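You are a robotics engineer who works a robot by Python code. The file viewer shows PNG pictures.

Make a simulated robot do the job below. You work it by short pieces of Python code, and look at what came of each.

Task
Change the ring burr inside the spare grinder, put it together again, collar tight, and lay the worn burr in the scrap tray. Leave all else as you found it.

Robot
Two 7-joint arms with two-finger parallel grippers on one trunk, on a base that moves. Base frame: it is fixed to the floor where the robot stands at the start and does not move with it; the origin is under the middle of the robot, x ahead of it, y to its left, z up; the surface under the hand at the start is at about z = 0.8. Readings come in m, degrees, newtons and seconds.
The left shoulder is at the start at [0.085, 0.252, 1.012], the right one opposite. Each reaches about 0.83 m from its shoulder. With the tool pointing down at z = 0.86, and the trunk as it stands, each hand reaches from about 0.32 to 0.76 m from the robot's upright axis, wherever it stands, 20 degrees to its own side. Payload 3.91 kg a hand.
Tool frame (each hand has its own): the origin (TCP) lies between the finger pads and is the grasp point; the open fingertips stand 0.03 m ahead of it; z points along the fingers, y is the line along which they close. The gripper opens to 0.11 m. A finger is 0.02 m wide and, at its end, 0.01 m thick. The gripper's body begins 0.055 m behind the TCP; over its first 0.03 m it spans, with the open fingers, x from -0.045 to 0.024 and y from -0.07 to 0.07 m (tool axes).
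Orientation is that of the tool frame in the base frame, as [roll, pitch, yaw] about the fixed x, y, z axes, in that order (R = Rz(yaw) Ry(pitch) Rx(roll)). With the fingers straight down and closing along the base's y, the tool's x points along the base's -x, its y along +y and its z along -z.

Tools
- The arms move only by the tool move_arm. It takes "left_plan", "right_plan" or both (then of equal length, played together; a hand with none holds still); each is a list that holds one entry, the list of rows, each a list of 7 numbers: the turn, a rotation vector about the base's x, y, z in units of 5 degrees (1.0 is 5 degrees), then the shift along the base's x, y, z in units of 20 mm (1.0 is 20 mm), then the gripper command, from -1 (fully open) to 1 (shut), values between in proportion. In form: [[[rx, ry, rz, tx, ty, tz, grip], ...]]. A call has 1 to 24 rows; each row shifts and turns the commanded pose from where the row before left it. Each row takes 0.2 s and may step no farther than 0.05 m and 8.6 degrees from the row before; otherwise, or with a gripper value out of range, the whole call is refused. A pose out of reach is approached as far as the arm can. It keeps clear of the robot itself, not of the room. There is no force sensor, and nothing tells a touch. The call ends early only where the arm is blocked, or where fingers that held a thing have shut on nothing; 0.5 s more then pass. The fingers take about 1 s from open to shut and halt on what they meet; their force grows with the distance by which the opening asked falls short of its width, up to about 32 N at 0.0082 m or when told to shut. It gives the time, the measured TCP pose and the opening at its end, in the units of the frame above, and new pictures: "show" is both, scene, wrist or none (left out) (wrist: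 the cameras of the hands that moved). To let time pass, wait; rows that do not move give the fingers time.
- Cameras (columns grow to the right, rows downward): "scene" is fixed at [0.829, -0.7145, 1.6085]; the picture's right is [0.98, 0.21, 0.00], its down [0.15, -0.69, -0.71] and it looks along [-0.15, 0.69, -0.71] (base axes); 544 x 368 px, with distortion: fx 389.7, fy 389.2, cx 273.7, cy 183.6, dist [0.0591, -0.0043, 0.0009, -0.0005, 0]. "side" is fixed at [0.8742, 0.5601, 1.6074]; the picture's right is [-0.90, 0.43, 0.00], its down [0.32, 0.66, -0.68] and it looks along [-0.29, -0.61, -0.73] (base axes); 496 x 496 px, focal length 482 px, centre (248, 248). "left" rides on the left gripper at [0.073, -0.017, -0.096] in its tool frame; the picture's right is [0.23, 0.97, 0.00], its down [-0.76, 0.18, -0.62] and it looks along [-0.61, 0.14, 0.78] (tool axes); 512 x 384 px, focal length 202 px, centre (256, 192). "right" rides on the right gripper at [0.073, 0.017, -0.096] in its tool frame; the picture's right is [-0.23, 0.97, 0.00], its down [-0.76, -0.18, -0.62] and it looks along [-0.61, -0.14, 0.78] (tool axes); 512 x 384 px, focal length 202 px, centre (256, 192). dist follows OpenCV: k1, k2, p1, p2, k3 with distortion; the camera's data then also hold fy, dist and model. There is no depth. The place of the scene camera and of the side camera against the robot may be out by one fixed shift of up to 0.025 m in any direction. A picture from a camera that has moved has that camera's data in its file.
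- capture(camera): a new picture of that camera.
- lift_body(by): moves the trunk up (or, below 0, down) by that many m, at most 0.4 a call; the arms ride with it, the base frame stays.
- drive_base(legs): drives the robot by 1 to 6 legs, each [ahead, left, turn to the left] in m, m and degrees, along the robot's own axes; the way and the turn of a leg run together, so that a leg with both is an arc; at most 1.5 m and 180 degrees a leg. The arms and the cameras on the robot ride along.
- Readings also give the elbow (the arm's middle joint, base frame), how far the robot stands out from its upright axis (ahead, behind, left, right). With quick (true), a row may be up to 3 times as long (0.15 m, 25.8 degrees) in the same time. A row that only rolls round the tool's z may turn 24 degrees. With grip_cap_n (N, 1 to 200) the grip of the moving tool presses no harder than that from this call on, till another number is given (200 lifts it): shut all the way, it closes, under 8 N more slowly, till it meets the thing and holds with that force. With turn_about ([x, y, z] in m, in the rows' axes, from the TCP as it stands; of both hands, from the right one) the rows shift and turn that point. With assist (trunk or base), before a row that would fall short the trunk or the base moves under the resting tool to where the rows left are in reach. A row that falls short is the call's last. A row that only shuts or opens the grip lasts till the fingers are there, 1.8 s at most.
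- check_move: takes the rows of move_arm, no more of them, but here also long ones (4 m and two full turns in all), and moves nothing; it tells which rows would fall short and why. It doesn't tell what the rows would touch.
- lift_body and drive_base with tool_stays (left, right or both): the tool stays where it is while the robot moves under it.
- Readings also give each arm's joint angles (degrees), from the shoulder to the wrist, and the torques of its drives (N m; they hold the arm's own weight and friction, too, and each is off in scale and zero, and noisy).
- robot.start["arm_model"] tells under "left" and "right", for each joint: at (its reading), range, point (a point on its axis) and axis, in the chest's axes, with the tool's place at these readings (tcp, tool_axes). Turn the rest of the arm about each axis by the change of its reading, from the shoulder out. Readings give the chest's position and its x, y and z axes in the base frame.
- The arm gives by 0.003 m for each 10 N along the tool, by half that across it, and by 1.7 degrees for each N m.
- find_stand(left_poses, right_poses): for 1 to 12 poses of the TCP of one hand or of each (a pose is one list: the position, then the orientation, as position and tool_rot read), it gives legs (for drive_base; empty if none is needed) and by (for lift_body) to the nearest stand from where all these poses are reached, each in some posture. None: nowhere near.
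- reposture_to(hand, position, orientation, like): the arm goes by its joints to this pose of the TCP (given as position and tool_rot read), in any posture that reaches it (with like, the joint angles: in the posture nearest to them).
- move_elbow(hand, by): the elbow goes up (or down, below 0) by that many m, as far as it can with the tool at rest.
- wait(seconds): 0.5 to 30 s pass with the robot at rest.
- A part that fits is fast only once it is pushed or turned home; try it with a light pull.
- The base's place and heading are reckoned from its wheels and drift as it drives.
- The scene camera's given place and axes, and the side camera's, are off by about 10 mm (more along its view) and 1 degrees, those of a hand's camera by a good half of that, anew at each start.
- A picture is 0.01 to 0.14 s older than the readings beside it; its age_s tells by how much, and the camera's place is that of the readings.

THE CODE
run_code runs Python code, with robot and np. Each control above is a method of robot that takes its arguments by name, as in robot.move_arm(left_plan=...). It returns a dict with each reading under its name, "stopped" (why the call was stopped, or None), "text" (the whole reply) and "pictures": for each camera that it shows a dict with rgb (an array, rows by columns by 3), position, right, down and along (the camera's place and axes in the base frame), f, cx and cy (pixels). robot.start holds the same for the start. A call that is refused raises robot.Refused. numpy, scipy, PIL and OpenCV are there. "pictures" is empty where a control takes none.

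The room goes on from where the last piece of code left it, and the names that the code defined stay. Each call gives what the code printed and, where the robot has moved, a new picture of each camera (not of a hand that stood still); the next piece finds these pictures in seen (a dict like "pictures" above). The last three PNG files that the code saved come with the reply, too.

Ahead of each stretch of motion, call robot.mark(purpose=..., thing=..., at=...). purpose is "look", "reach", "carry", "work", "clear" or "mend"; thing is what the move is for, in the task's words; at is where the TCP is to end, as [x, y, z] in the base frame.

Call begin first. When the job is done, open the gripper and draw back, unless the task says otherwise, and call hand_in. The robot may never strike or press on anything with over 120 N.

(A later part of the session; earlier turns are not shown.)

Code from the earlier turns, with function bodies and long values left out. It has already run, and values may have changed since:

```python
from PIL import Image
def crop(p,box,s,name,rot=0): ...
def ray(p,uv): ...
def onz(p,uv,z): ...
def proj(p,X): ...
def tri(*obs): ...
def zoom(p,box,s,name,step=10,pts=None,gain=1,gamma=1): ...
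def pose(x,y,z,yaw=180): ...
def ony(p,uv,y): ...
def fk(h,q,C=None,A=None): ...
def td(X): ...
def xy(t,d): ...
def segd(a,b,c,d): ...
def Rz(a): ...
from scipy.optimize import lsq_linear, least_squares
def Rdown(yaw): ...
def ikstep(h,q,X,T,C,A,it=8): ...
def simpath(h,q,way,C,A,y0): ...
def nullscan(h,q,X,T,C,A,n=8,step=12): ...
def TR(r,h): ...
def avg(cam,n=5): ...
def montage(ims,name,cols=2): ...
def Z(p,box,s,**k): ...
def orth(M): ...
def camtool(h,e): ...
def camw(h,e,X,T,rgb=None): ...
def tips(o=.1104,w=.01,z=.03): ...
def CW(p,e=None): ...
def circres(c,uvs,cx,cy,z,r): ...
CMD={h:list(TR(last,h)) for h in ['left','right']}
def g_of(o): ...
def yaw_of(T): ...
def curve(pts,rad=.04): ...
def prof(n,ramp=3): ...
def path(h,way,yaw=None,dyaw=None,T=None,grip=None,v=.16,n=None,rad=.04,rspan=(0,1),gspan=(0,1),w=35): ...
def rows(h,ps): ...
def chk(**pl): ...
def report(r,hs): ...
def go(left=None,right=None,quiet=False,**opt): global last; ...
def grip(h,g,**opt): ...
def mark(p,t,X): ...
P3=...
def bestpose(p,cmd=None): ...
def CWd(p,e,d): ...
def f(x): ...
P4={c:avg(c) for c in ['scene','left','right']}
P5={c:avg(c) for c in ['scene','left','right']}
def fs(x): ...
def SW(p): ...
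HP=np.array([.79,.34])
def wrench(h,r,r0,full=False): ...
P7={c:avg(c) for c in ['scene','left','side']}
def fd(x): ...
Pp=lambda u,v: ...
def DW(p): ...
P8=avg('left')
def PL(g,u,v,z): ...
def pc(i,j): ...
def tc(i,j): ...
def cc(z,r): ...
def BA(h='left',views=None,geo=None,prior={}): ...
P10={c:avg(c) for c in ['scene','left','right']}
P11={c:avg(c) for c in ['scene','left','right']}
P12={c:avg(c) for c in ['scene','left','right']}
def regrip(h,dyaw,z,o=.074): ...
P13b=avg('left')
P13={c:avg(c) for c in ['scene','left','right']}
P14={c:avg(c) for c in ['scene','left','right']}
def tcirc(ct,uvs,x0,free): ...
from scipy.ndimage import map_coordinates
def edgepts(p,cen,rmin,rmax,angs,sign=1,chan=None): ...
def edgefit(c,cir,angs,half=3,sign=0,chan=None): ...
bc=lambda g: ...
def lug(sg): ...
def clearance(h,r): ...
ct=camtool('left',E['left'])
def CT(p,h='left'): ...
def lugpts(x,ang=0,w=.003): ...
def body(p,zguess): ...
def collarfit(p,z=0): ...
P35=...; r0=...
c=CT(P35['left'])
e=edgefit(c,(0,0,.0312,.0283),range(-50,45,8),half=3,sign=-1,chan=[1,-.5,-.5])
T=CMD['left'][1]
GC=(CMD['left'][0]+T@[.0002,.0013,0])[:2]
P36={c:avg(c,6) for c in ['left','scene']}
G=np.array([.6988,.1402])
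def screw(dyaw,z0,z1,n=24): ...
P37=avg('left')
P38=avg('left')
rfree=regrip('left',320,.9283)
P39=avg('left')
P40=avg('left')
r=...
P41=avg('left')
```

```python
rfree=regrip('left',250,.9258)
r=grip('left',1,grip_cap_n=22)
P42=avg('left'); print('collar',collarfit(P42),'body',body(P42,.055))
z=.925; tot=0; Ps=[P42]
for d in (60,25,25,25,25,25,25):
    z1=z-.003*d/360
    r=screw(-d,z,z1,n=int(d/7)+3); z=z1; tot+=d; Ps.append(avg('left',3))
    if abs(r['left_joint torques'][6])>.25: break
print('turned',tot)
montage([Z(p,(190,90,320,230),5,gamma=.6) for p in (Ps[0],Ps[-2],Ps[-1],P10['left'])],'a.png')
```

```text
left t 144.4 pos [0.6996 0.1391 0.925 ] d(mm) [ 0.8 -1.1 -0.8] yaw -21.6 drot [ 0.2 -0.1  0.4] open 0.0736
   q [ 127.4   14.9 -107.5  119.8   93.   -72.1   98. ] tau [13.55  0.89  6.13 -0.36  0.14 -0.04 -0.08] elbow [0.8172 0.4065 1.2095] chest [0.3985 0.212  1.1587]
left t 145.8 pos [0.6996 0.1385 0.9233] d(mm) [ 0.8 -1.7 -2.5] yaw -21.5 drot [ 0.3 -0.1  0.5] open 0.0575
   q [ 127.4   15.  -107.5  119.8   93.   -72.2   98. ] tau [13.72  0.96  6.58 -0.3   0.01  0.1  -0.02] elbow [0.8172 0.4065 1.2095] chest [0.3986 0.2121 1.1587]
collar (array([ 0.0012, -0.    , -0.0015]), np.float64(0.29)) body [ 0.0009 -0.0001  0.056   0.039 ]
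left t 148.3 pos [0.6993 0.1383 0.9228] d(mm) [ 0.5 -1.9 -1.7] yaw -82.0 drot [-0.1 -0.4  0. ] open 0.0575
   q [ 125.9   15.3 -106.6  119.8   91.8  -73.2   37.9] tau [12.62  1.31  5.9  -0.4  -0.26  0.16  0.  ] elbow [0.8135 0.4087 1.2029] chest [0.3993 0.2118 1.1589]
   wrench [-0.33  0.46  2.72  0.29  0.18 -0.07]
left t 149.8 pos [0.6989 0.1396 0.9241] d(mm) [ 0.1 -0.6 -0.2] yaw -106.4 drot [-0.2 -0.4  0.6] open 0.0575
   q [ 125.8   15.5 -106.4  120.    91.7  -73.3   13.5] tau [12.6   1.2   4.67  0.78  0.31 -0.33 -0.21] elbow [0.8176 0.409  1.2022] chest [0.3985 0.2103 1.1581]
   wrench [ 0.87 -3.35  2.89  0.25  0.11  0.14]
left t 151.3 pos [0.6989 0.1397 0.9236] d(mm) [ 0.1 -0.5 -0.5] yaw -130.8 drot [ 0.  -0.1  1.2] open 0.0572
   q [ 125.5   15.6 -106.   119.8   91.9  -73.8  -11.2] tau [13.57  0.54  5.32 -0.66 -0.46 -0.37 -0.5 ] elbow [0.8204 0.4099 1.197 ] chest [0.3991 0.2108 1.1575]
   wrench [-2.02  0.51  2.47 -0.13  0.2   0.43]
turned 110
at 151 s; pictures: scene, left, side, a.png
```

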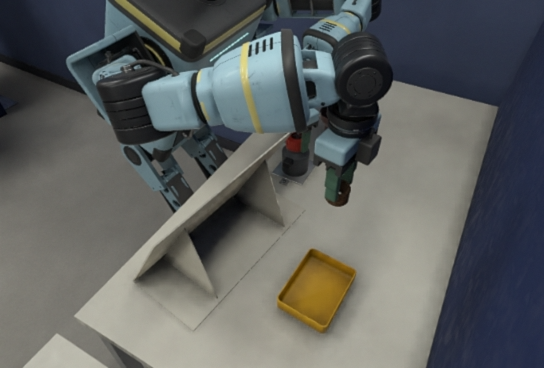

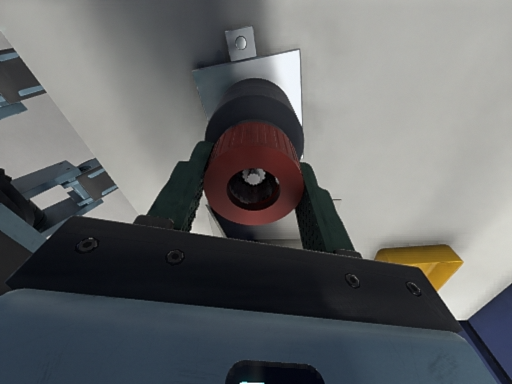

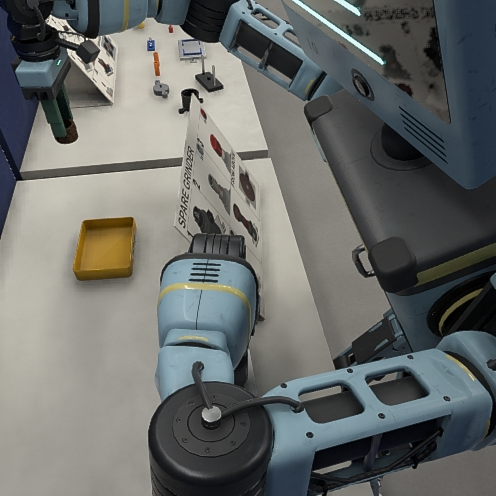

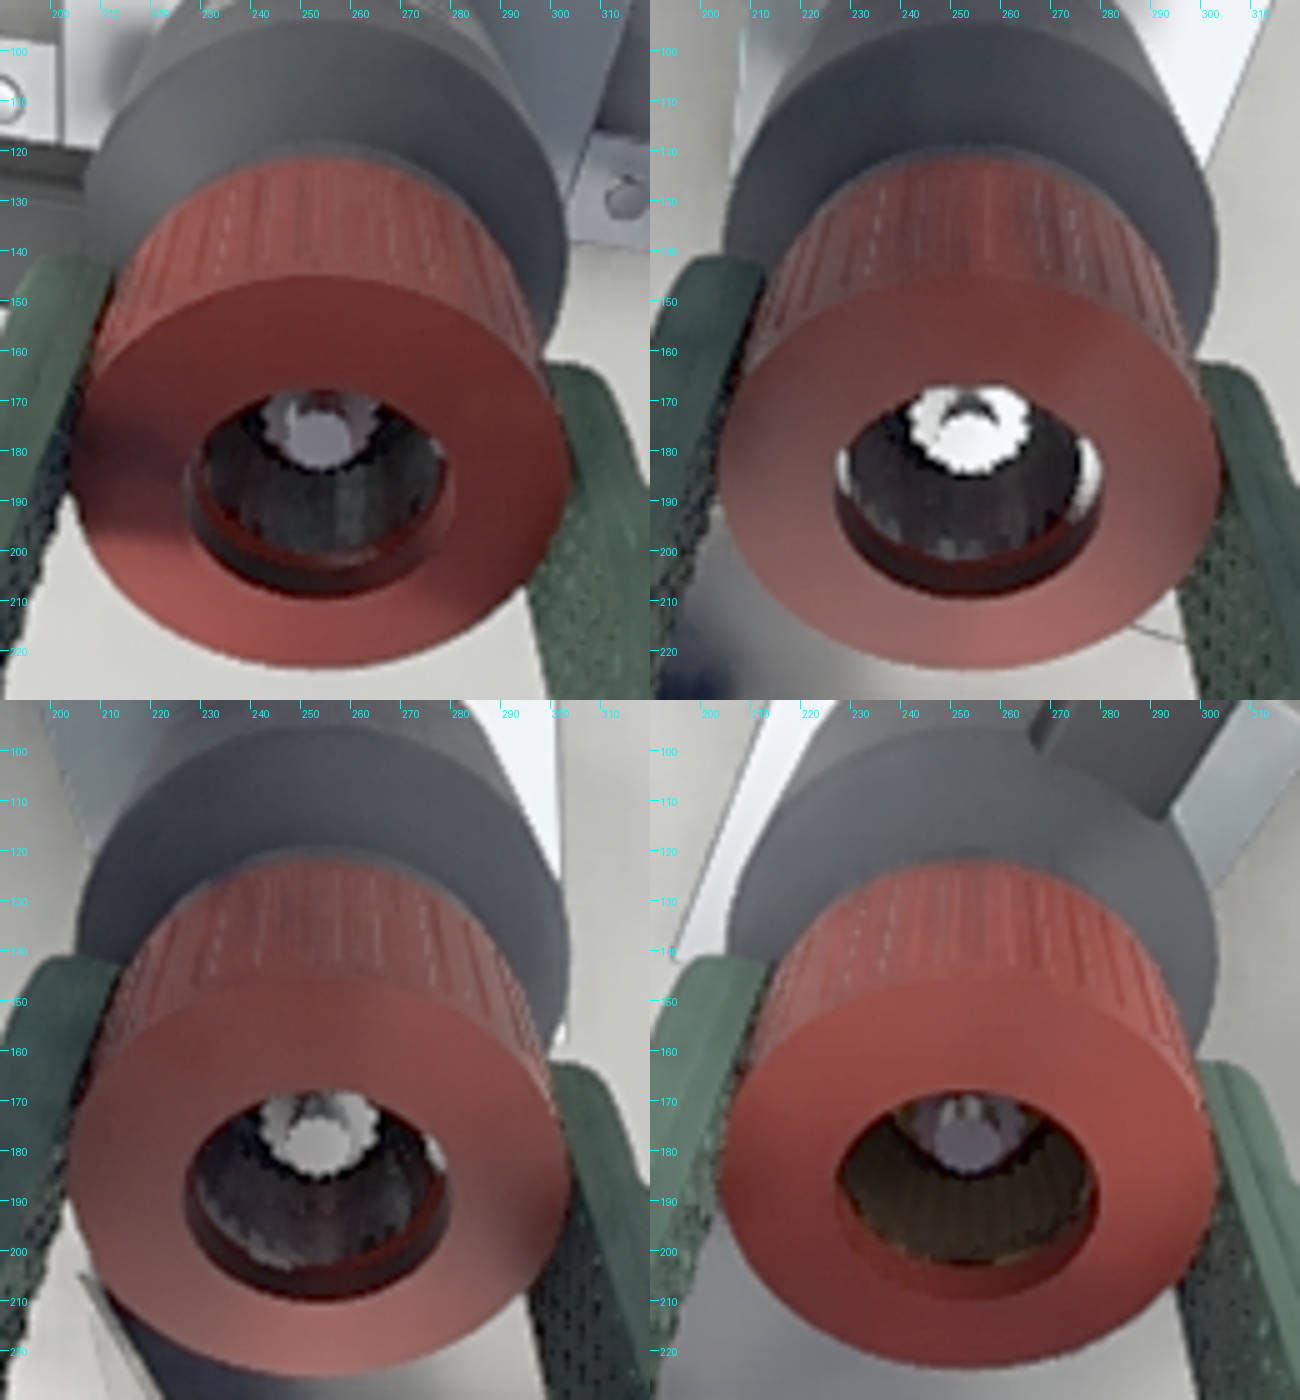

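```python
def ribs(p):
    x=collarfit(p)[0]; a=p['rgb'].astype(float).mean(2); an=np.arange(-62,40,.25); out=[]
    for dz in np.linspace(.005,.026,15):
        uv=proj(ct,np.c_[x[0]+.0286*np.cos(np.radians(an)),x[1]+.0286*np.sin(np.radians(an)),np.full(len(an),x[2]+dz)])
        out.append(map_coordinates(a,[uv[:,1]-.5,uv[:,0]-.5],order=3))
    from scipy.ndimage import gaussian_filter1d
    s=np.mean(out,0); s=s/gaussian_filter1d(s,30)-1; return an,s
def phase(p,N):
    an,s=ribs(p); c=np.sum(s*np.hanning(len(s))*np.exp(-1j*N*np.radians(an))); return round(abs(c),1),round(-np.degrees(np.angle(c))/N,1)
sp=[(phase(Ps[1],N)[0]+phase(Ps[0],N)[0]+phase(Ps[2],N)[0],N) for N in range(20,60)]; N=max(sp)[1]; print(sorted(sp)[-5:])
print([phase(p,N) for p in Ps],[phase(p['left'],N) for p in (P10,P11,P12)])
r=grip('left',1,grip_cap_n=200)
r=screw(-14,z,z,n=5); Ps.append(avg('left',3)); print(phase(Ps[-1],N))
import PIL
ims=[np.clip(128+900*np.tile(ribs(p)[1],(40,1)),0,255).astype(np.uint8) for p in Ps]
Image.fromarray(np.vstack(ims)).resize((1224,60*len(ims))).save('a.png')
```

```text
[(np.float64(11.9), 30), (np.float64(14.399999999999999), 34), (np.float64(15.099999999999998), 31), (np.float64(16.9), 33), (np.float64(17.1), 32)]
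[(np.float64(5.3), np.float64(0.5)), (np.float64(6.0), np.float64(0.7)), (np.float64(5.8), np.float64(0.4)), (np.float64(5.7), np.float64(-1.8))] [(np.float64(5.2), np.float64(-5.3)), (np.float64(5.6), np.float64(5.1)), (np.float64(2.9), np.float64(-5.1))]
left t 151.8 pos [0.6989 0.1397 0.9236] d(mm) [ 0.1 -0.5 -0.5] yaw -131.0 drot [-0.   0.1  1. ] open 0.0567
   q [ 125.5   15.6 -106.   119.8   91.9  -73.8  -11.5] tau [13.93  0.89  5.56 -0.21 -0.88 -0.19 -0.37] elbow [0.8204 0.4099 1.197 ] chest [0.3993 0.2109 1.1575]
left t 153.1 pos [0.6992 0.14   0.9236] d(mm) [ 0.4 -0.2 -0.5] yaw -142.9 drot [-0.   0.2  3.1] open 0.0579
   q [ 125.4   15.8 -106.1  119.8   92.   -73.5  -23.5] tau [13.49  0.22  6.1  -0.41 -0.38 -0.76 -1.27] elbow [0.8167 0.4123 1.199 ] chest [0.3994 0.2088 1.1586]
   wrench [-3.04 -0.11 -0.45 -0.46 -0.06  1.19]
(np.float64(6.6), np.float64(5.2))
at 153 s; pictures: scene, left, side, a.png
```

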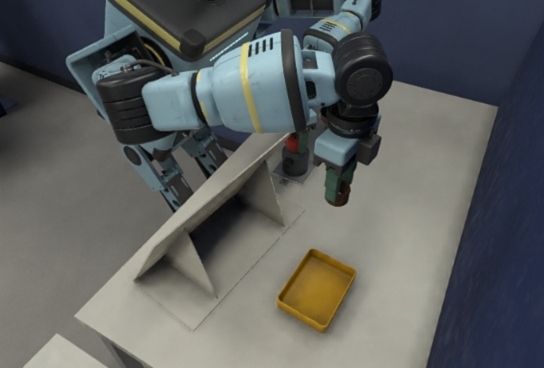

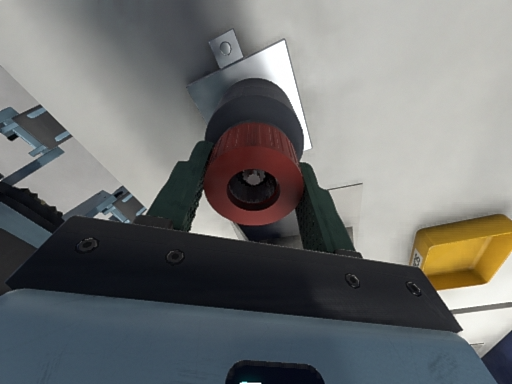

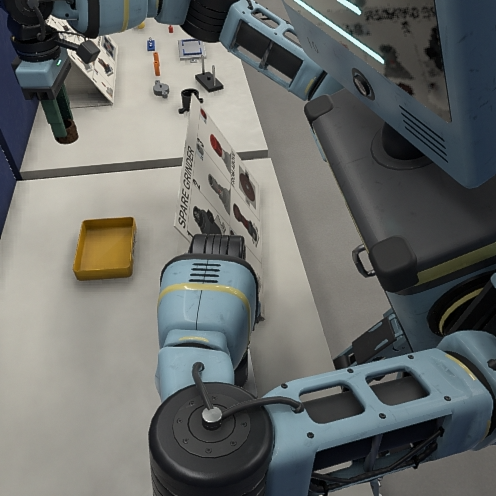

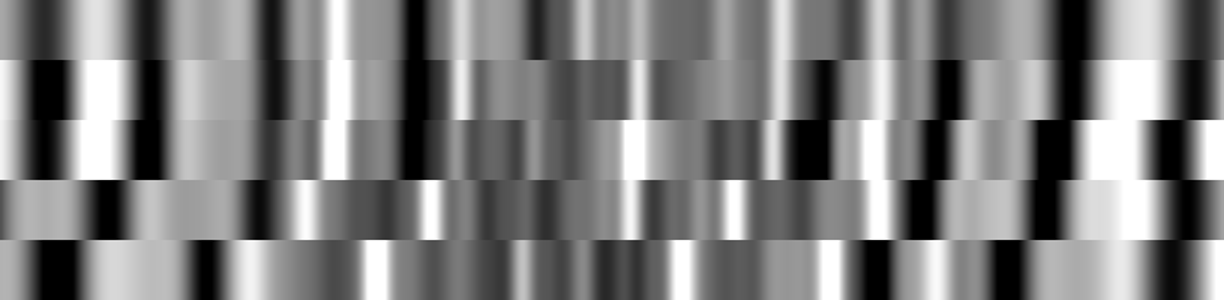

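```python
r=screw(-5,z,z,n=3); Ps.append(avg('left',3)); print(phase(Ps[-1],N), collarfit(Ps[-1]), body(Ps[-1],.054))
ims=[np.clip(128+900*np.tile(ribs(p)[1],(40,1)),0,255).astype(np.uint8) for p in Ps]
Image.fromarray(np.vstack(ims)).resize((1224,60*len(ims))).save('a.png')
```

```text
left t 154.0 pos [0.6989 0.1393 0.9231] d(mm) [ 0.1 -0.9 -1. ] yaw -148.7 drot [-0.1  0.1  2.3] open 0.0579
   q [ 125.3   15.8 -105.9  119.8   91.8  -73.8  -29.3] tau [13.95 -0.14  6.72  0.19  0.04 -0.31 -0.96] elbow [0.8165 0.4111 1.1972] chest [0.3996 0.2088 1.1586]
   wrench [-0.32  0.07 -2.19 -0.3  -0.05  0.88]
(np.float64(4.7), np.float64(-0.8)) (array([-0.0008, -0.0004, -0.0005]), np.float64(0.52)) [0.0002 0.     0.0538 0.039 ]
at 154 s; pictures: scene, left, side, a.png
```

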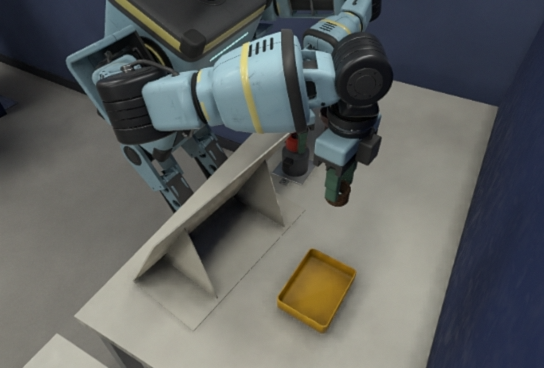

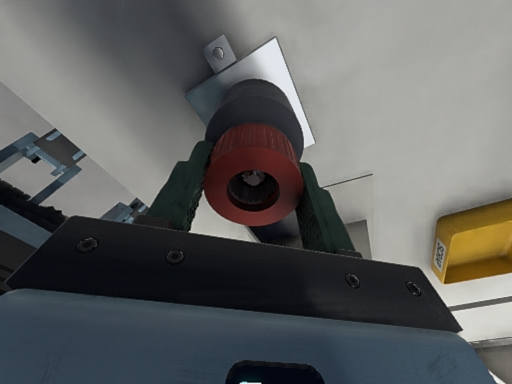

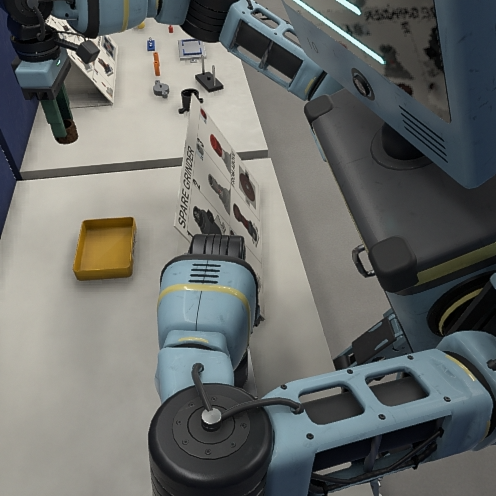

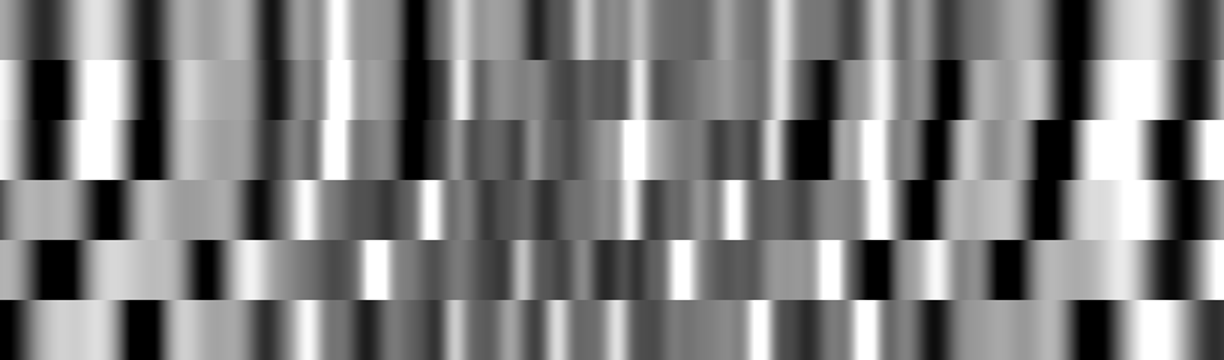

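```python
def hopfit(p,z,angs=None,half=4):
    c=CT(p); x=np.array([0,0,z])
    angs=list(range(60,125,8))+list(range(215,290,8))
    for it in range(2):
        e=edgefit(c,(*x,.045),angs+list(range(140,205,8))*(z>.02),half=half if it==0 else 2,sign=1); e2=edgefit(c,(*x,.042),range(-50,35,8),half=half-1 if it==0 else 2,sign=1)
        s=least_squares(lambda y:np.r_[circres(c,e,*y,.045),circres(c,e2,*y,.042)],x,loss='soft_l1',f_scale=.3); x=s.x
    return x,np.round(np.abs(s.fun).mean(),2),e+e2
x=hopfit(P8,-.004); print(x[:2],P8['XT'][0]+P8['XT'][1]@x[0], hopfit(P4['left'],-.002)[:2],hopfit(P3['left'],.056)[:2])
mark('clear','collar',[*G,.98])
grip('left',g_of(.085))
pl=path('left',[[*G,.995],[*HP,.995],[*HP,.932]],yaw=-150,rad=[.025,.05],v=.15,grip=-1,gspan=(0,.5))
if 'every row' in chk(left=pl):
    mark('reach','hopper',[*HP,.877])
    r0=go(left=pl)
    P43={c:avg(c,6) for c in ['left','side','scene']}; bestpose(P43['left'],CMD['left'])
    x=hopfit(P43['left'],.052); print(x[:2],CMD['left'][0]+CMD['left'][1]@x[0])
    montage([Z(P43['left'],(180,70,330,210),4.5,gamma=.7,pts=x[2]),Z(P43['side'],(195,315,255,375),11,gamma=.6),Z(P7['side'],(195,315,255,375),11,gamma=.6),Z(P43['scene'],(275,120,320,165),14,gamma=.6),Z(P7['scene'],(275,120,320,165),14,gamma=.6)],'a.png',2)
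    Image.open('a.png').resize((1200,1760)).save('a.png')
```

```text
(array([ 0.0019,  0.    , -0.0061]), np.float64(0.11)) [0.7881 0.3409 0.88  ] (array([ 0.0017,  0.0001, -0.0039]), np.float64(0.26)) (array([-0.0002,  0.    ,  0.0538]), np.float64(0.1))
left t 154.6 pos [0.699  0.1393 0.9231] d(mm) [ 0.2 -0.9 -1. ] yaw -150.8 drot [-0.   0.1  0.2] open 0.0847
   q [ 125.3   15.8 -105.9  119.8   91.8  -73.9  -31.4] tau [13.48  0.97  6.03 -0.38  0.07  0.01 -0.04] elbow [0.8212 0.4097 1.1969] chest [0.3997 0.2089 1.1586]
check: every row is in reach
left t 157.7 pos [0.7906 0.3407 0.9288] d(mm) [ 0.6  0.7 -3.2] yaw -150.1 drot [-0.1  0.2 -0.1] open 0.1099
   q [ 127.4   57.6 -108.9  131.2   88.9  -79.   -60.4] tau [11.64 -0.78  5.61  0.54 -0.02  0.02  0.08] elbow [0.7586 0.6422 1.1792] chest [0.3998 0.2112 1.156 ]
pose 3 [[0.4, 0.4, -1.1], [-0.2, -0.0, -1.1], [-0.2, -0.3, 2.1]]
(array([-0.0014, -0.0012,  0.0492]), np.float64(0.11)) [0.7882 0.3404 0.8828]
at 158 s; pictures: scene, left, side, a.png
```

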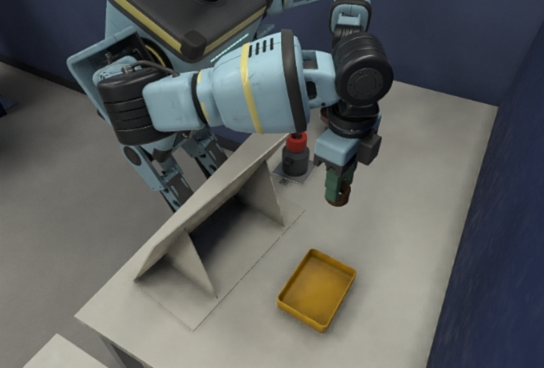

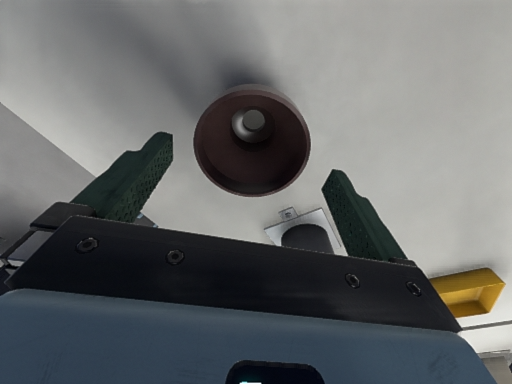

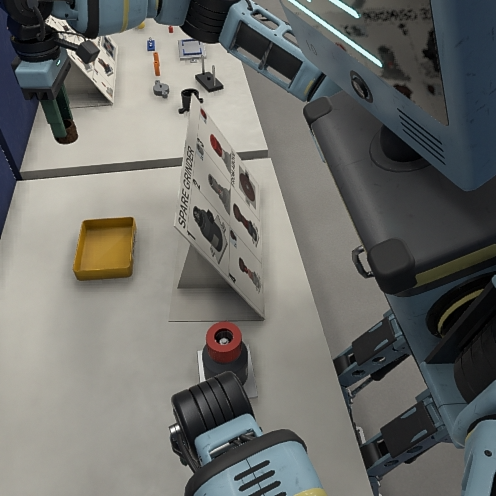

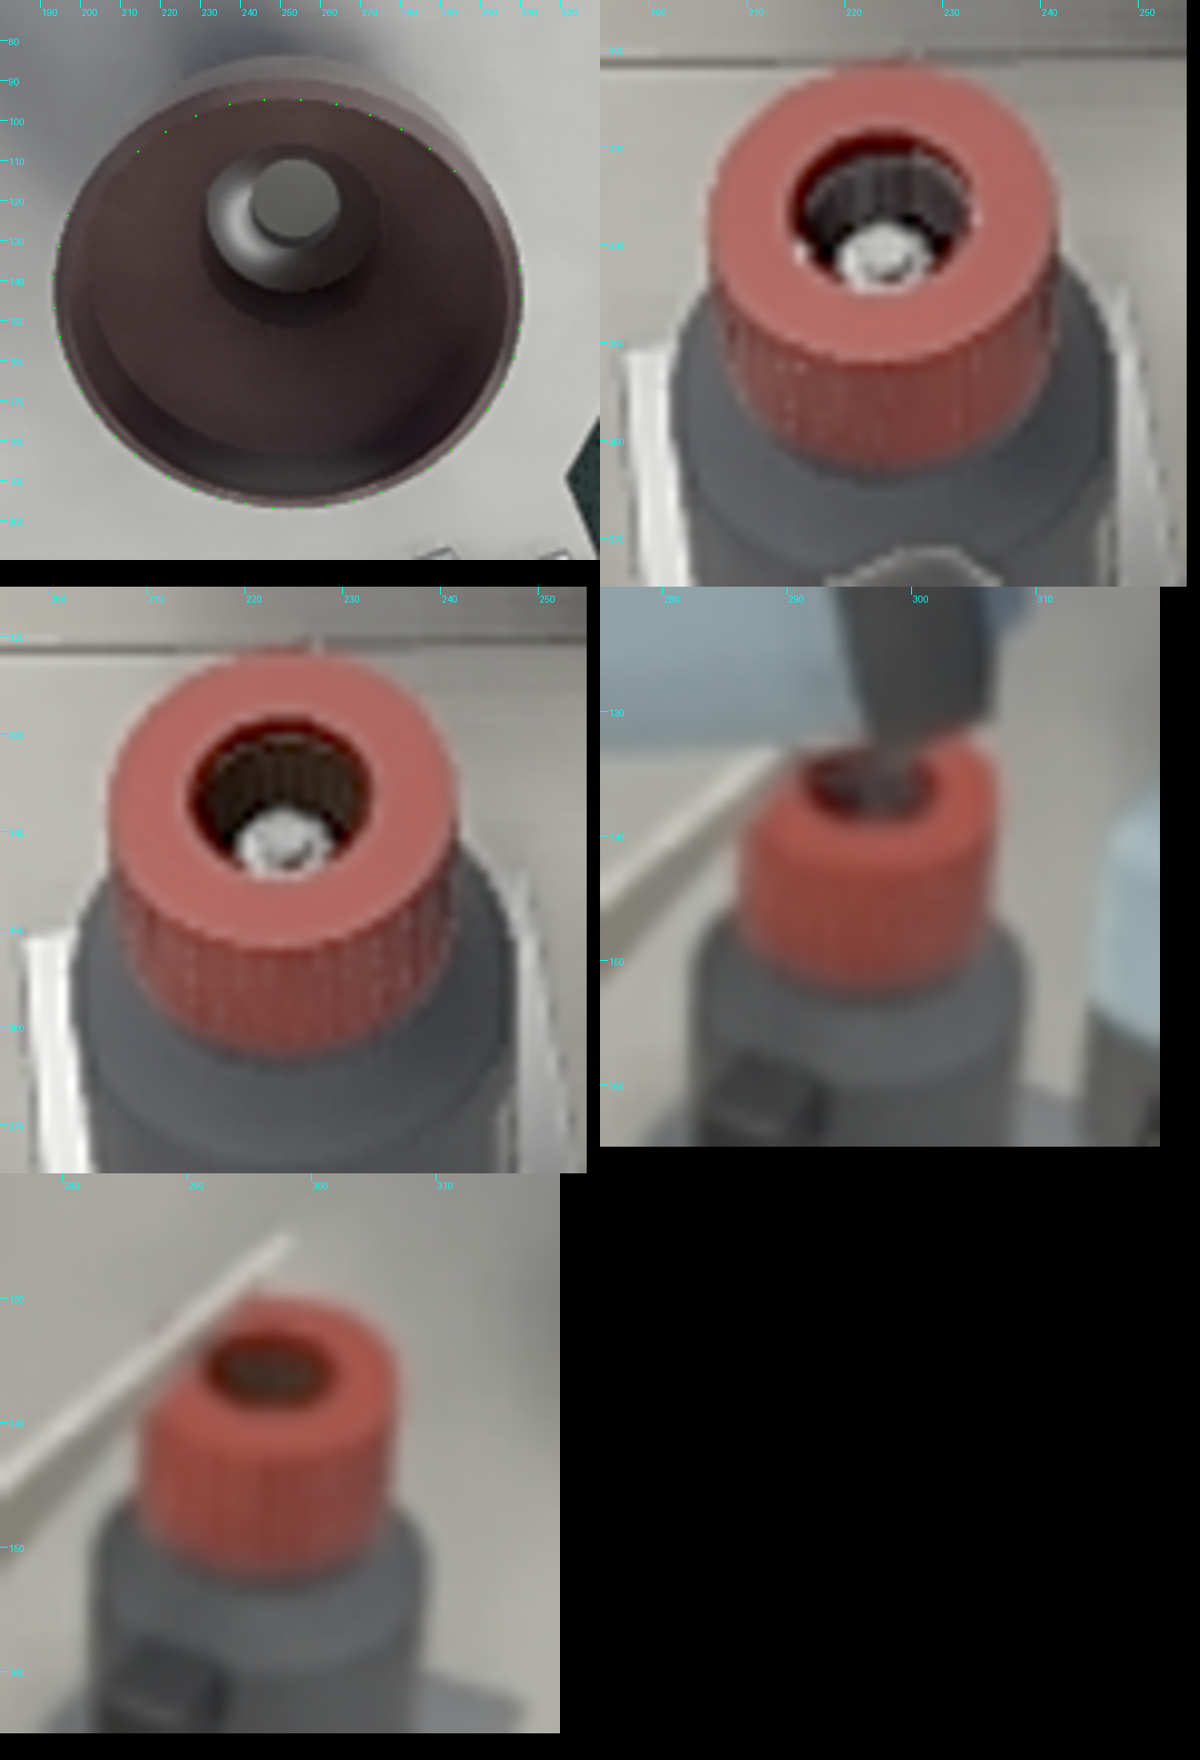

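```python
HP2=np.array([.7882,.3405])
r0=go(left=path('left',[[*HP2,.8785]],v=.08))
P44a=avg('left'); x=hopfit(P44a,-.003); print(x[:2])
if np.abs(x[0][:2]).max()<.003 and x[1]<.4:
    T=CMD['left'][1]; X=CMD['left'][0]+T@[0,x[0][1],0]
    r=go(left=[(X,T,g_of(.102)),(X,T,g_of(.098)),(X,T,1)],grip_cap_n=25)
    P44=avg('left'); x=hopfit(P44,-.003); print(x[:2])
    montage([Z(p,(160,85,350,250),5,gamma=.6) for p in (P5['left'],P44)],'a.png')
```

```text
left t 159.4 pos [0.7902 0.3384 0.8774] d(mm) [ 2.  -2.1 -1.1] yaw -149.7 drot [-0.1  0.1  0.3] open 0.1099
   q [ 122.    55.7 -113.5  129.5   81.   -73.6  -58.2] tau [10.98 -0.14  5.34  1.71 -0.02  0.04  0.02] elbow [0.7687 0.6317 1.1572] chest [0.3997 0.2111 1.1562]
(array([ 0.0001, -0.0023, -0.0023]), np.float64(0.39))
left t 160.4 pos [0.7871 0.3405 0.8784] d(mm) [ 0.1 -2.  -0.1] yaw -149.7 drot [-0.1  0.1  0.3] open 0.0907
   q [ 122.    56.2 -113.6  129.9   80.8  -73.6  -58.3] tau [11.54 -0.49  6.04  0.94  0.13 -0.06  0.02] elbow [0.7669 0.6346 1.1607] chest [0.3997 0.2111 1.1562]
(array([-0.0002,  0.    , -0.0023]), np.float64(0.32))
at 160 s; pictures: scene, left, side, a.png
```

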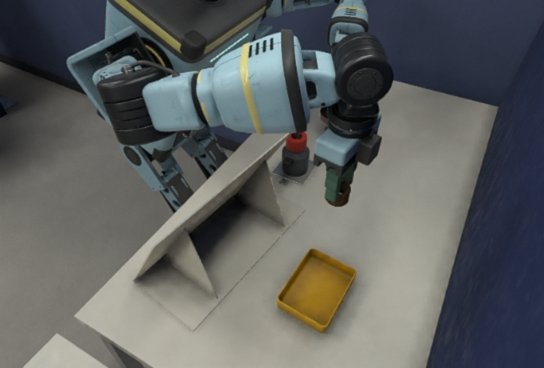

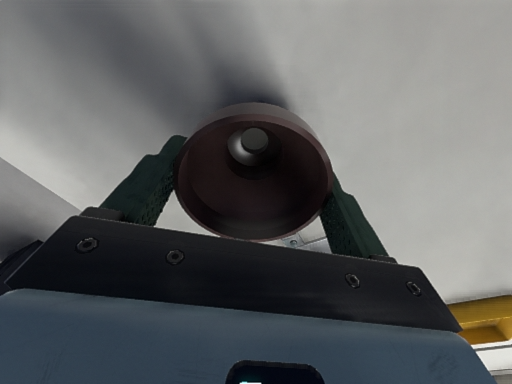

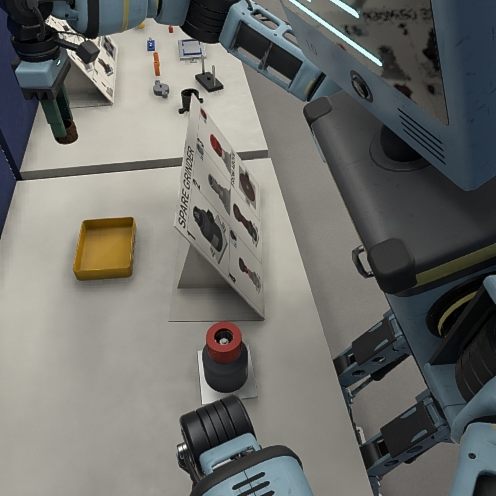

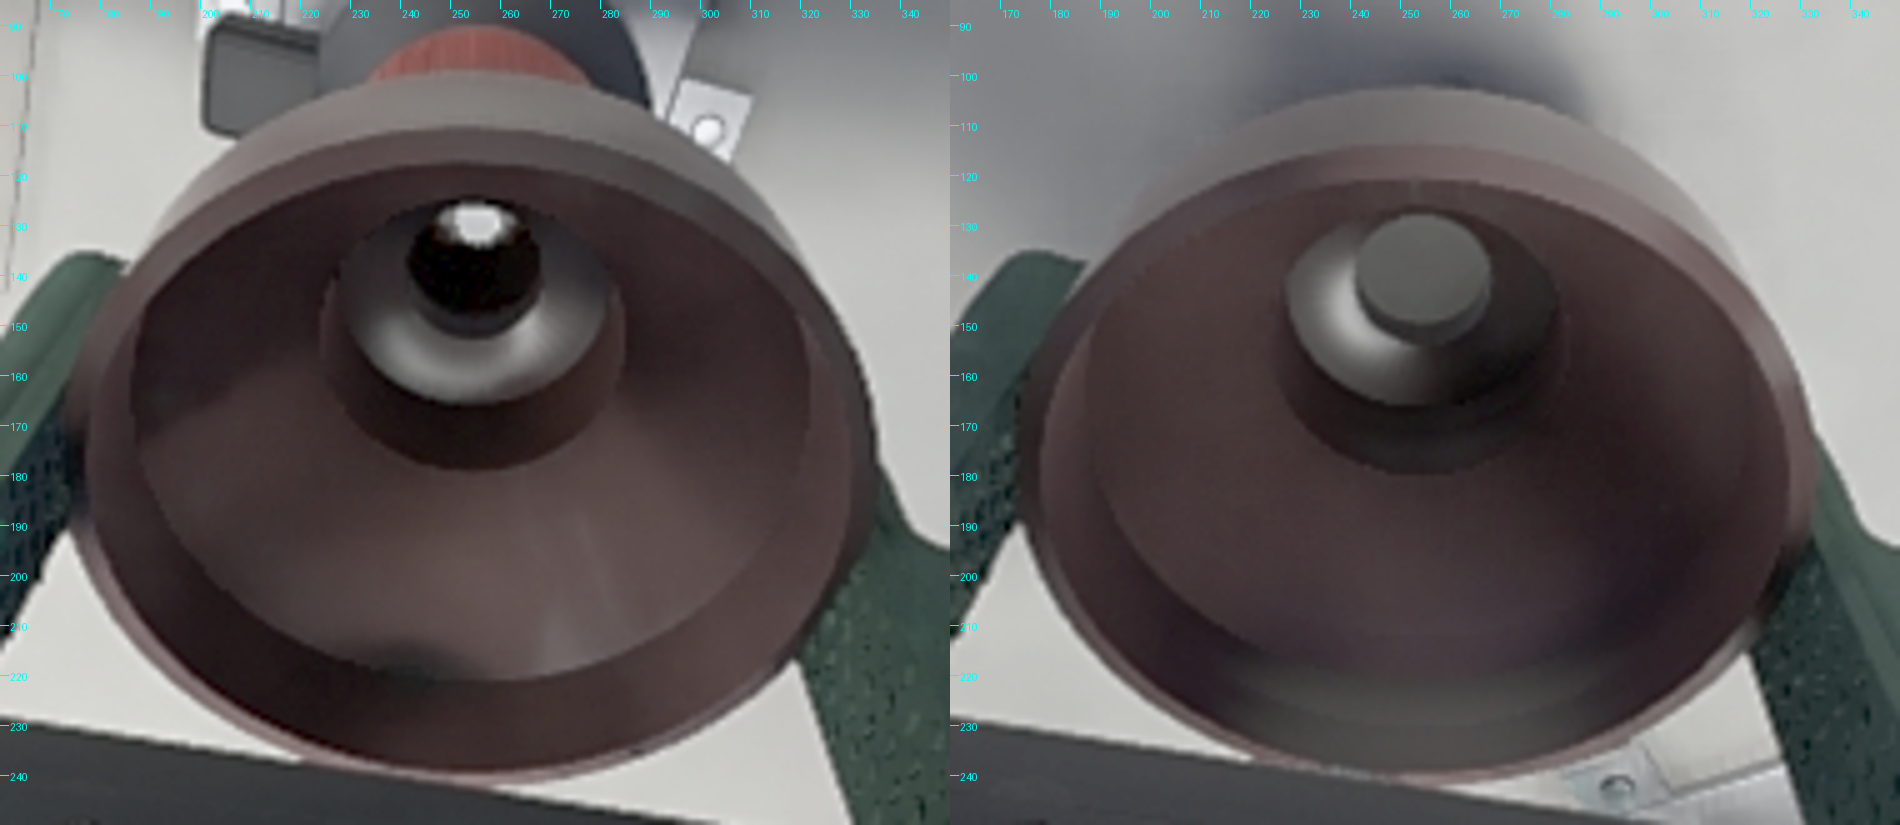

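```python
Xs=CMD['left'][0]
pl=path('left',[[*Xs[:2],1.045],[*G,1.045],[*G,1.009]],yaw=-150,rad=[.08,.025],v=.14)
if 'every row' in chk(left=pl):
    mark('carry','hopper',[*G,.997])
    r0=go(left=pl)
    P45={c:avg(c,8) for c in ['left','scene']}; bestpose(P45['left'],CMD['left']); c=CT(P45['left'])
    print('rim',hopfit(P45['left'],-.0023)[:2])
    def align(p,ztcp):
        c=CT(p); zb=ztcp-.870
        e=edgefit(c,(0,0,zb,.039),range(-75,60,6),half=3); x,res=tcirc(ct,e,[0,0,zb,.039],[0,1]); e=[a for a,b in zip(e,res) if abs(b)<.6]; x,res=tcirc(ct,e,x,[0,1]); print('body',x,np.abs(res).mean(),len(e))
        e2=edgefit(c,(0,0,.0794,.0122),range(110,250,10),half=2.5); print('spigot',*tcirc(ct,e2,[0,0,.0794,.0122],[0,1]))
        return e+e2
    e=align(P45['left'],1.009); align(P5['left'],1.007); align(P4['left'],.9952)
    montage([Z(p,(205,60,305,180),9,gamma=.55,pts=q) for p,q in ((P5['left'],None),(P45['left'],e))],'a.png')
```

```text
check: every row is in reach
left t 164.1 pos [0.6986 0.1377 1.0073] d(mm) [-0.2 -2.5 -1.7] yaw -149.7 drot [-0.1  0.1  0.3] open 0.0906
   q [134.4  17.2 -99.4 119.5 104.3 -78.  -33.2] tau [13.9   1.17  6.33 -1.85  0.02  0.04 -0.07] elbow [0.8082 0.4239 1.2519] chest [0.3993 0.2102 1.1604]
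pose 3 [[0.1, -1.3, -0.5], [-0.5, 0.2, -0.7], [0.3, 1.2, 1.2]]
rim (array([-0.0003, -0.0003, -0.002 ]), np.float64(0.45))
body [ 0.001  -0.0007  0.139   0.039 ] 0.13363636363636364 22
spigot [ 0.0015 -0.0014  0.0794  0.0122] [ 1.96  0.24  0.08 -0.24 -0.41 -0.41 -0.57 -0.55 -0.36 -0.11 -0.01  1.8
  0.21]
body [0.0015 0.0005 0.137  0.039 ] 0.07454545454545454 22
spigot [0.0004 0.0001 0.0794 0.0122] [-0.68  0.21  0.36 -0.14  0.31  0.    0.01  0.1  -0.13 -0.26 -0.  ]
body [ 0.0021 -0.0001  0.1252  0.039 ] 0.08454545454545453 22
spigot [-0.0002  0.      0.0794  0.0122] [ 2.13 -0.31 -0.11 -0.55 -0.44 -0.75 -0.73  1.56  0.29]
at 164 s; pictures: scene, left, side, a.png
```

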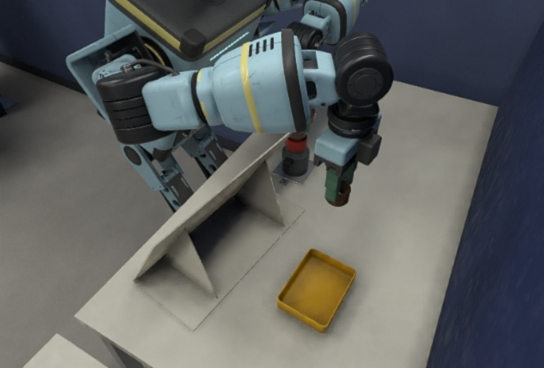

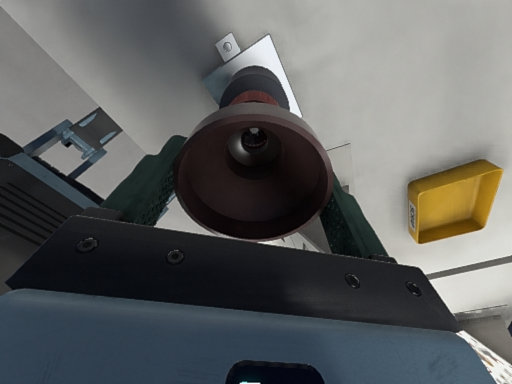

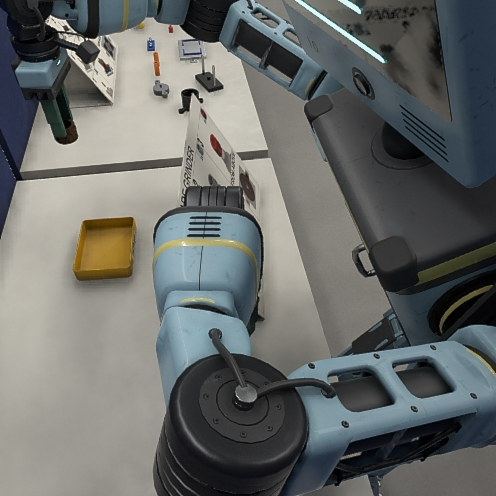

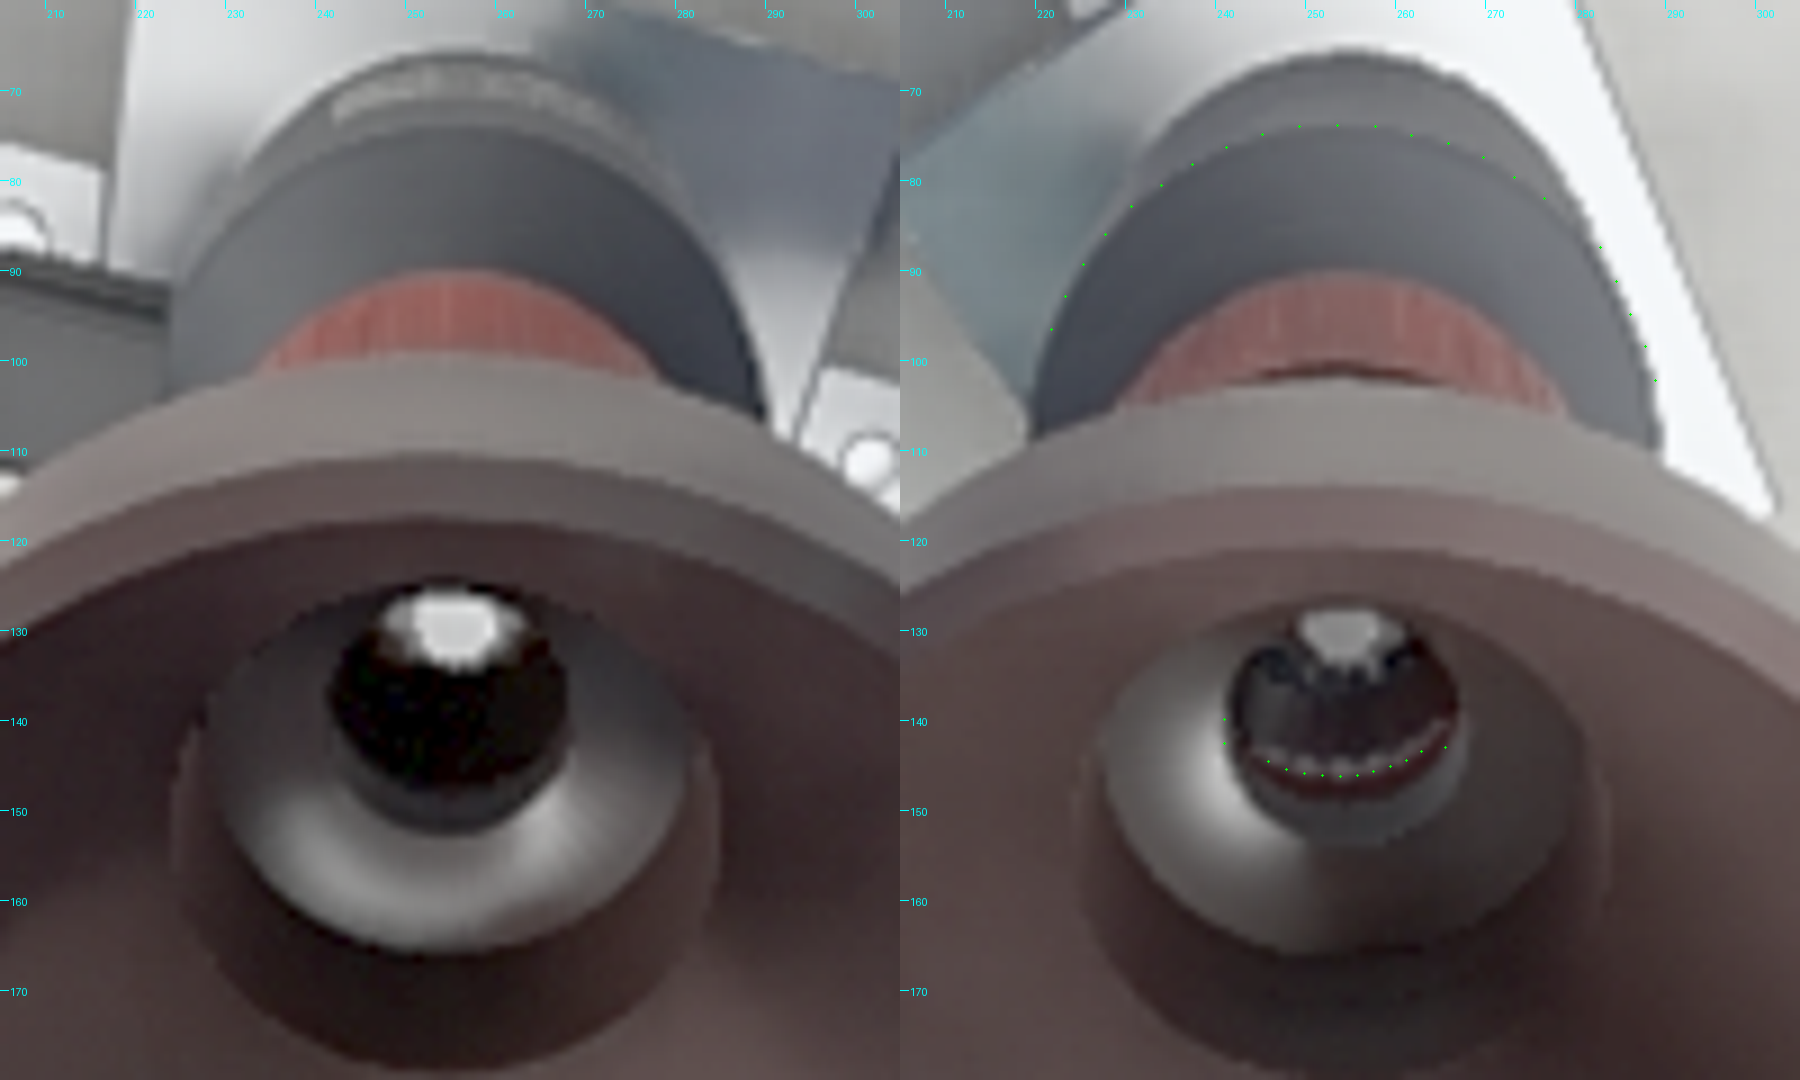

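```python
GH=G+[.0002,.0005]; T=CMD['left'][1]
mark('work','hopper',[*GH,.995])
r=go(left=[(np.array([*GH,z]),T,1) for z in (1.008,1.0063,1.0043,1.0023,1.0003,.9983,.9965,.9953)]); print(wrench('left',r,r0))
P46={c:avg(c,8) for c in ['left','scene']}; bestpose(P46['left'])
print('rim',hopfit(P46['left'],-.0023)[:2]); e=align(P46['left'],.997)
montage([Z(p['left'],(205,60,305,180),7,gamma=.55) for p in (P4,P46)]+[Z(p['scene'],(275,120,320,165),15,gamma=.6) for p in (P4,P46)],'a.png')
```

```text
left t 166.0 pos [0.7    0.1387 0.9967] d(mm) [ 1.  -2.   1.4] yaw -149.7 drot [-0.1  0.   0.3] open 0.0906
   q [ 134.4   17.  -101.1  119.8  103.4  -76.5  -33.1] tau [10.83  0.84  4.54 -0.72  0.11  0.07 -0.02] elbow [0.8072 0.4219 1.2496] chest [0.397  0.2112 1.1592]
[ 1.18 -0.96  7.5   0.18  0.1  -0.04]
pose 2 [[0.1, -0.2, 0.2], [-0.1, 0.2, -0.2]]
rim (array([-0.0003, -0.0002, -0.0021]), np.float64(0.44))
body [ 0.0003 -0.      0.127   0.039 ] 0.12136363636363635 22
spigot [-0.0013 -0.0001  0.0794  0.0122] [ 0.12  0.21  0.24 -0.03  0.27 -0.35 -0.41 -0.21  0.72 -0.1 ]
at 166 s; pictures: scene, left, side, a.png
```

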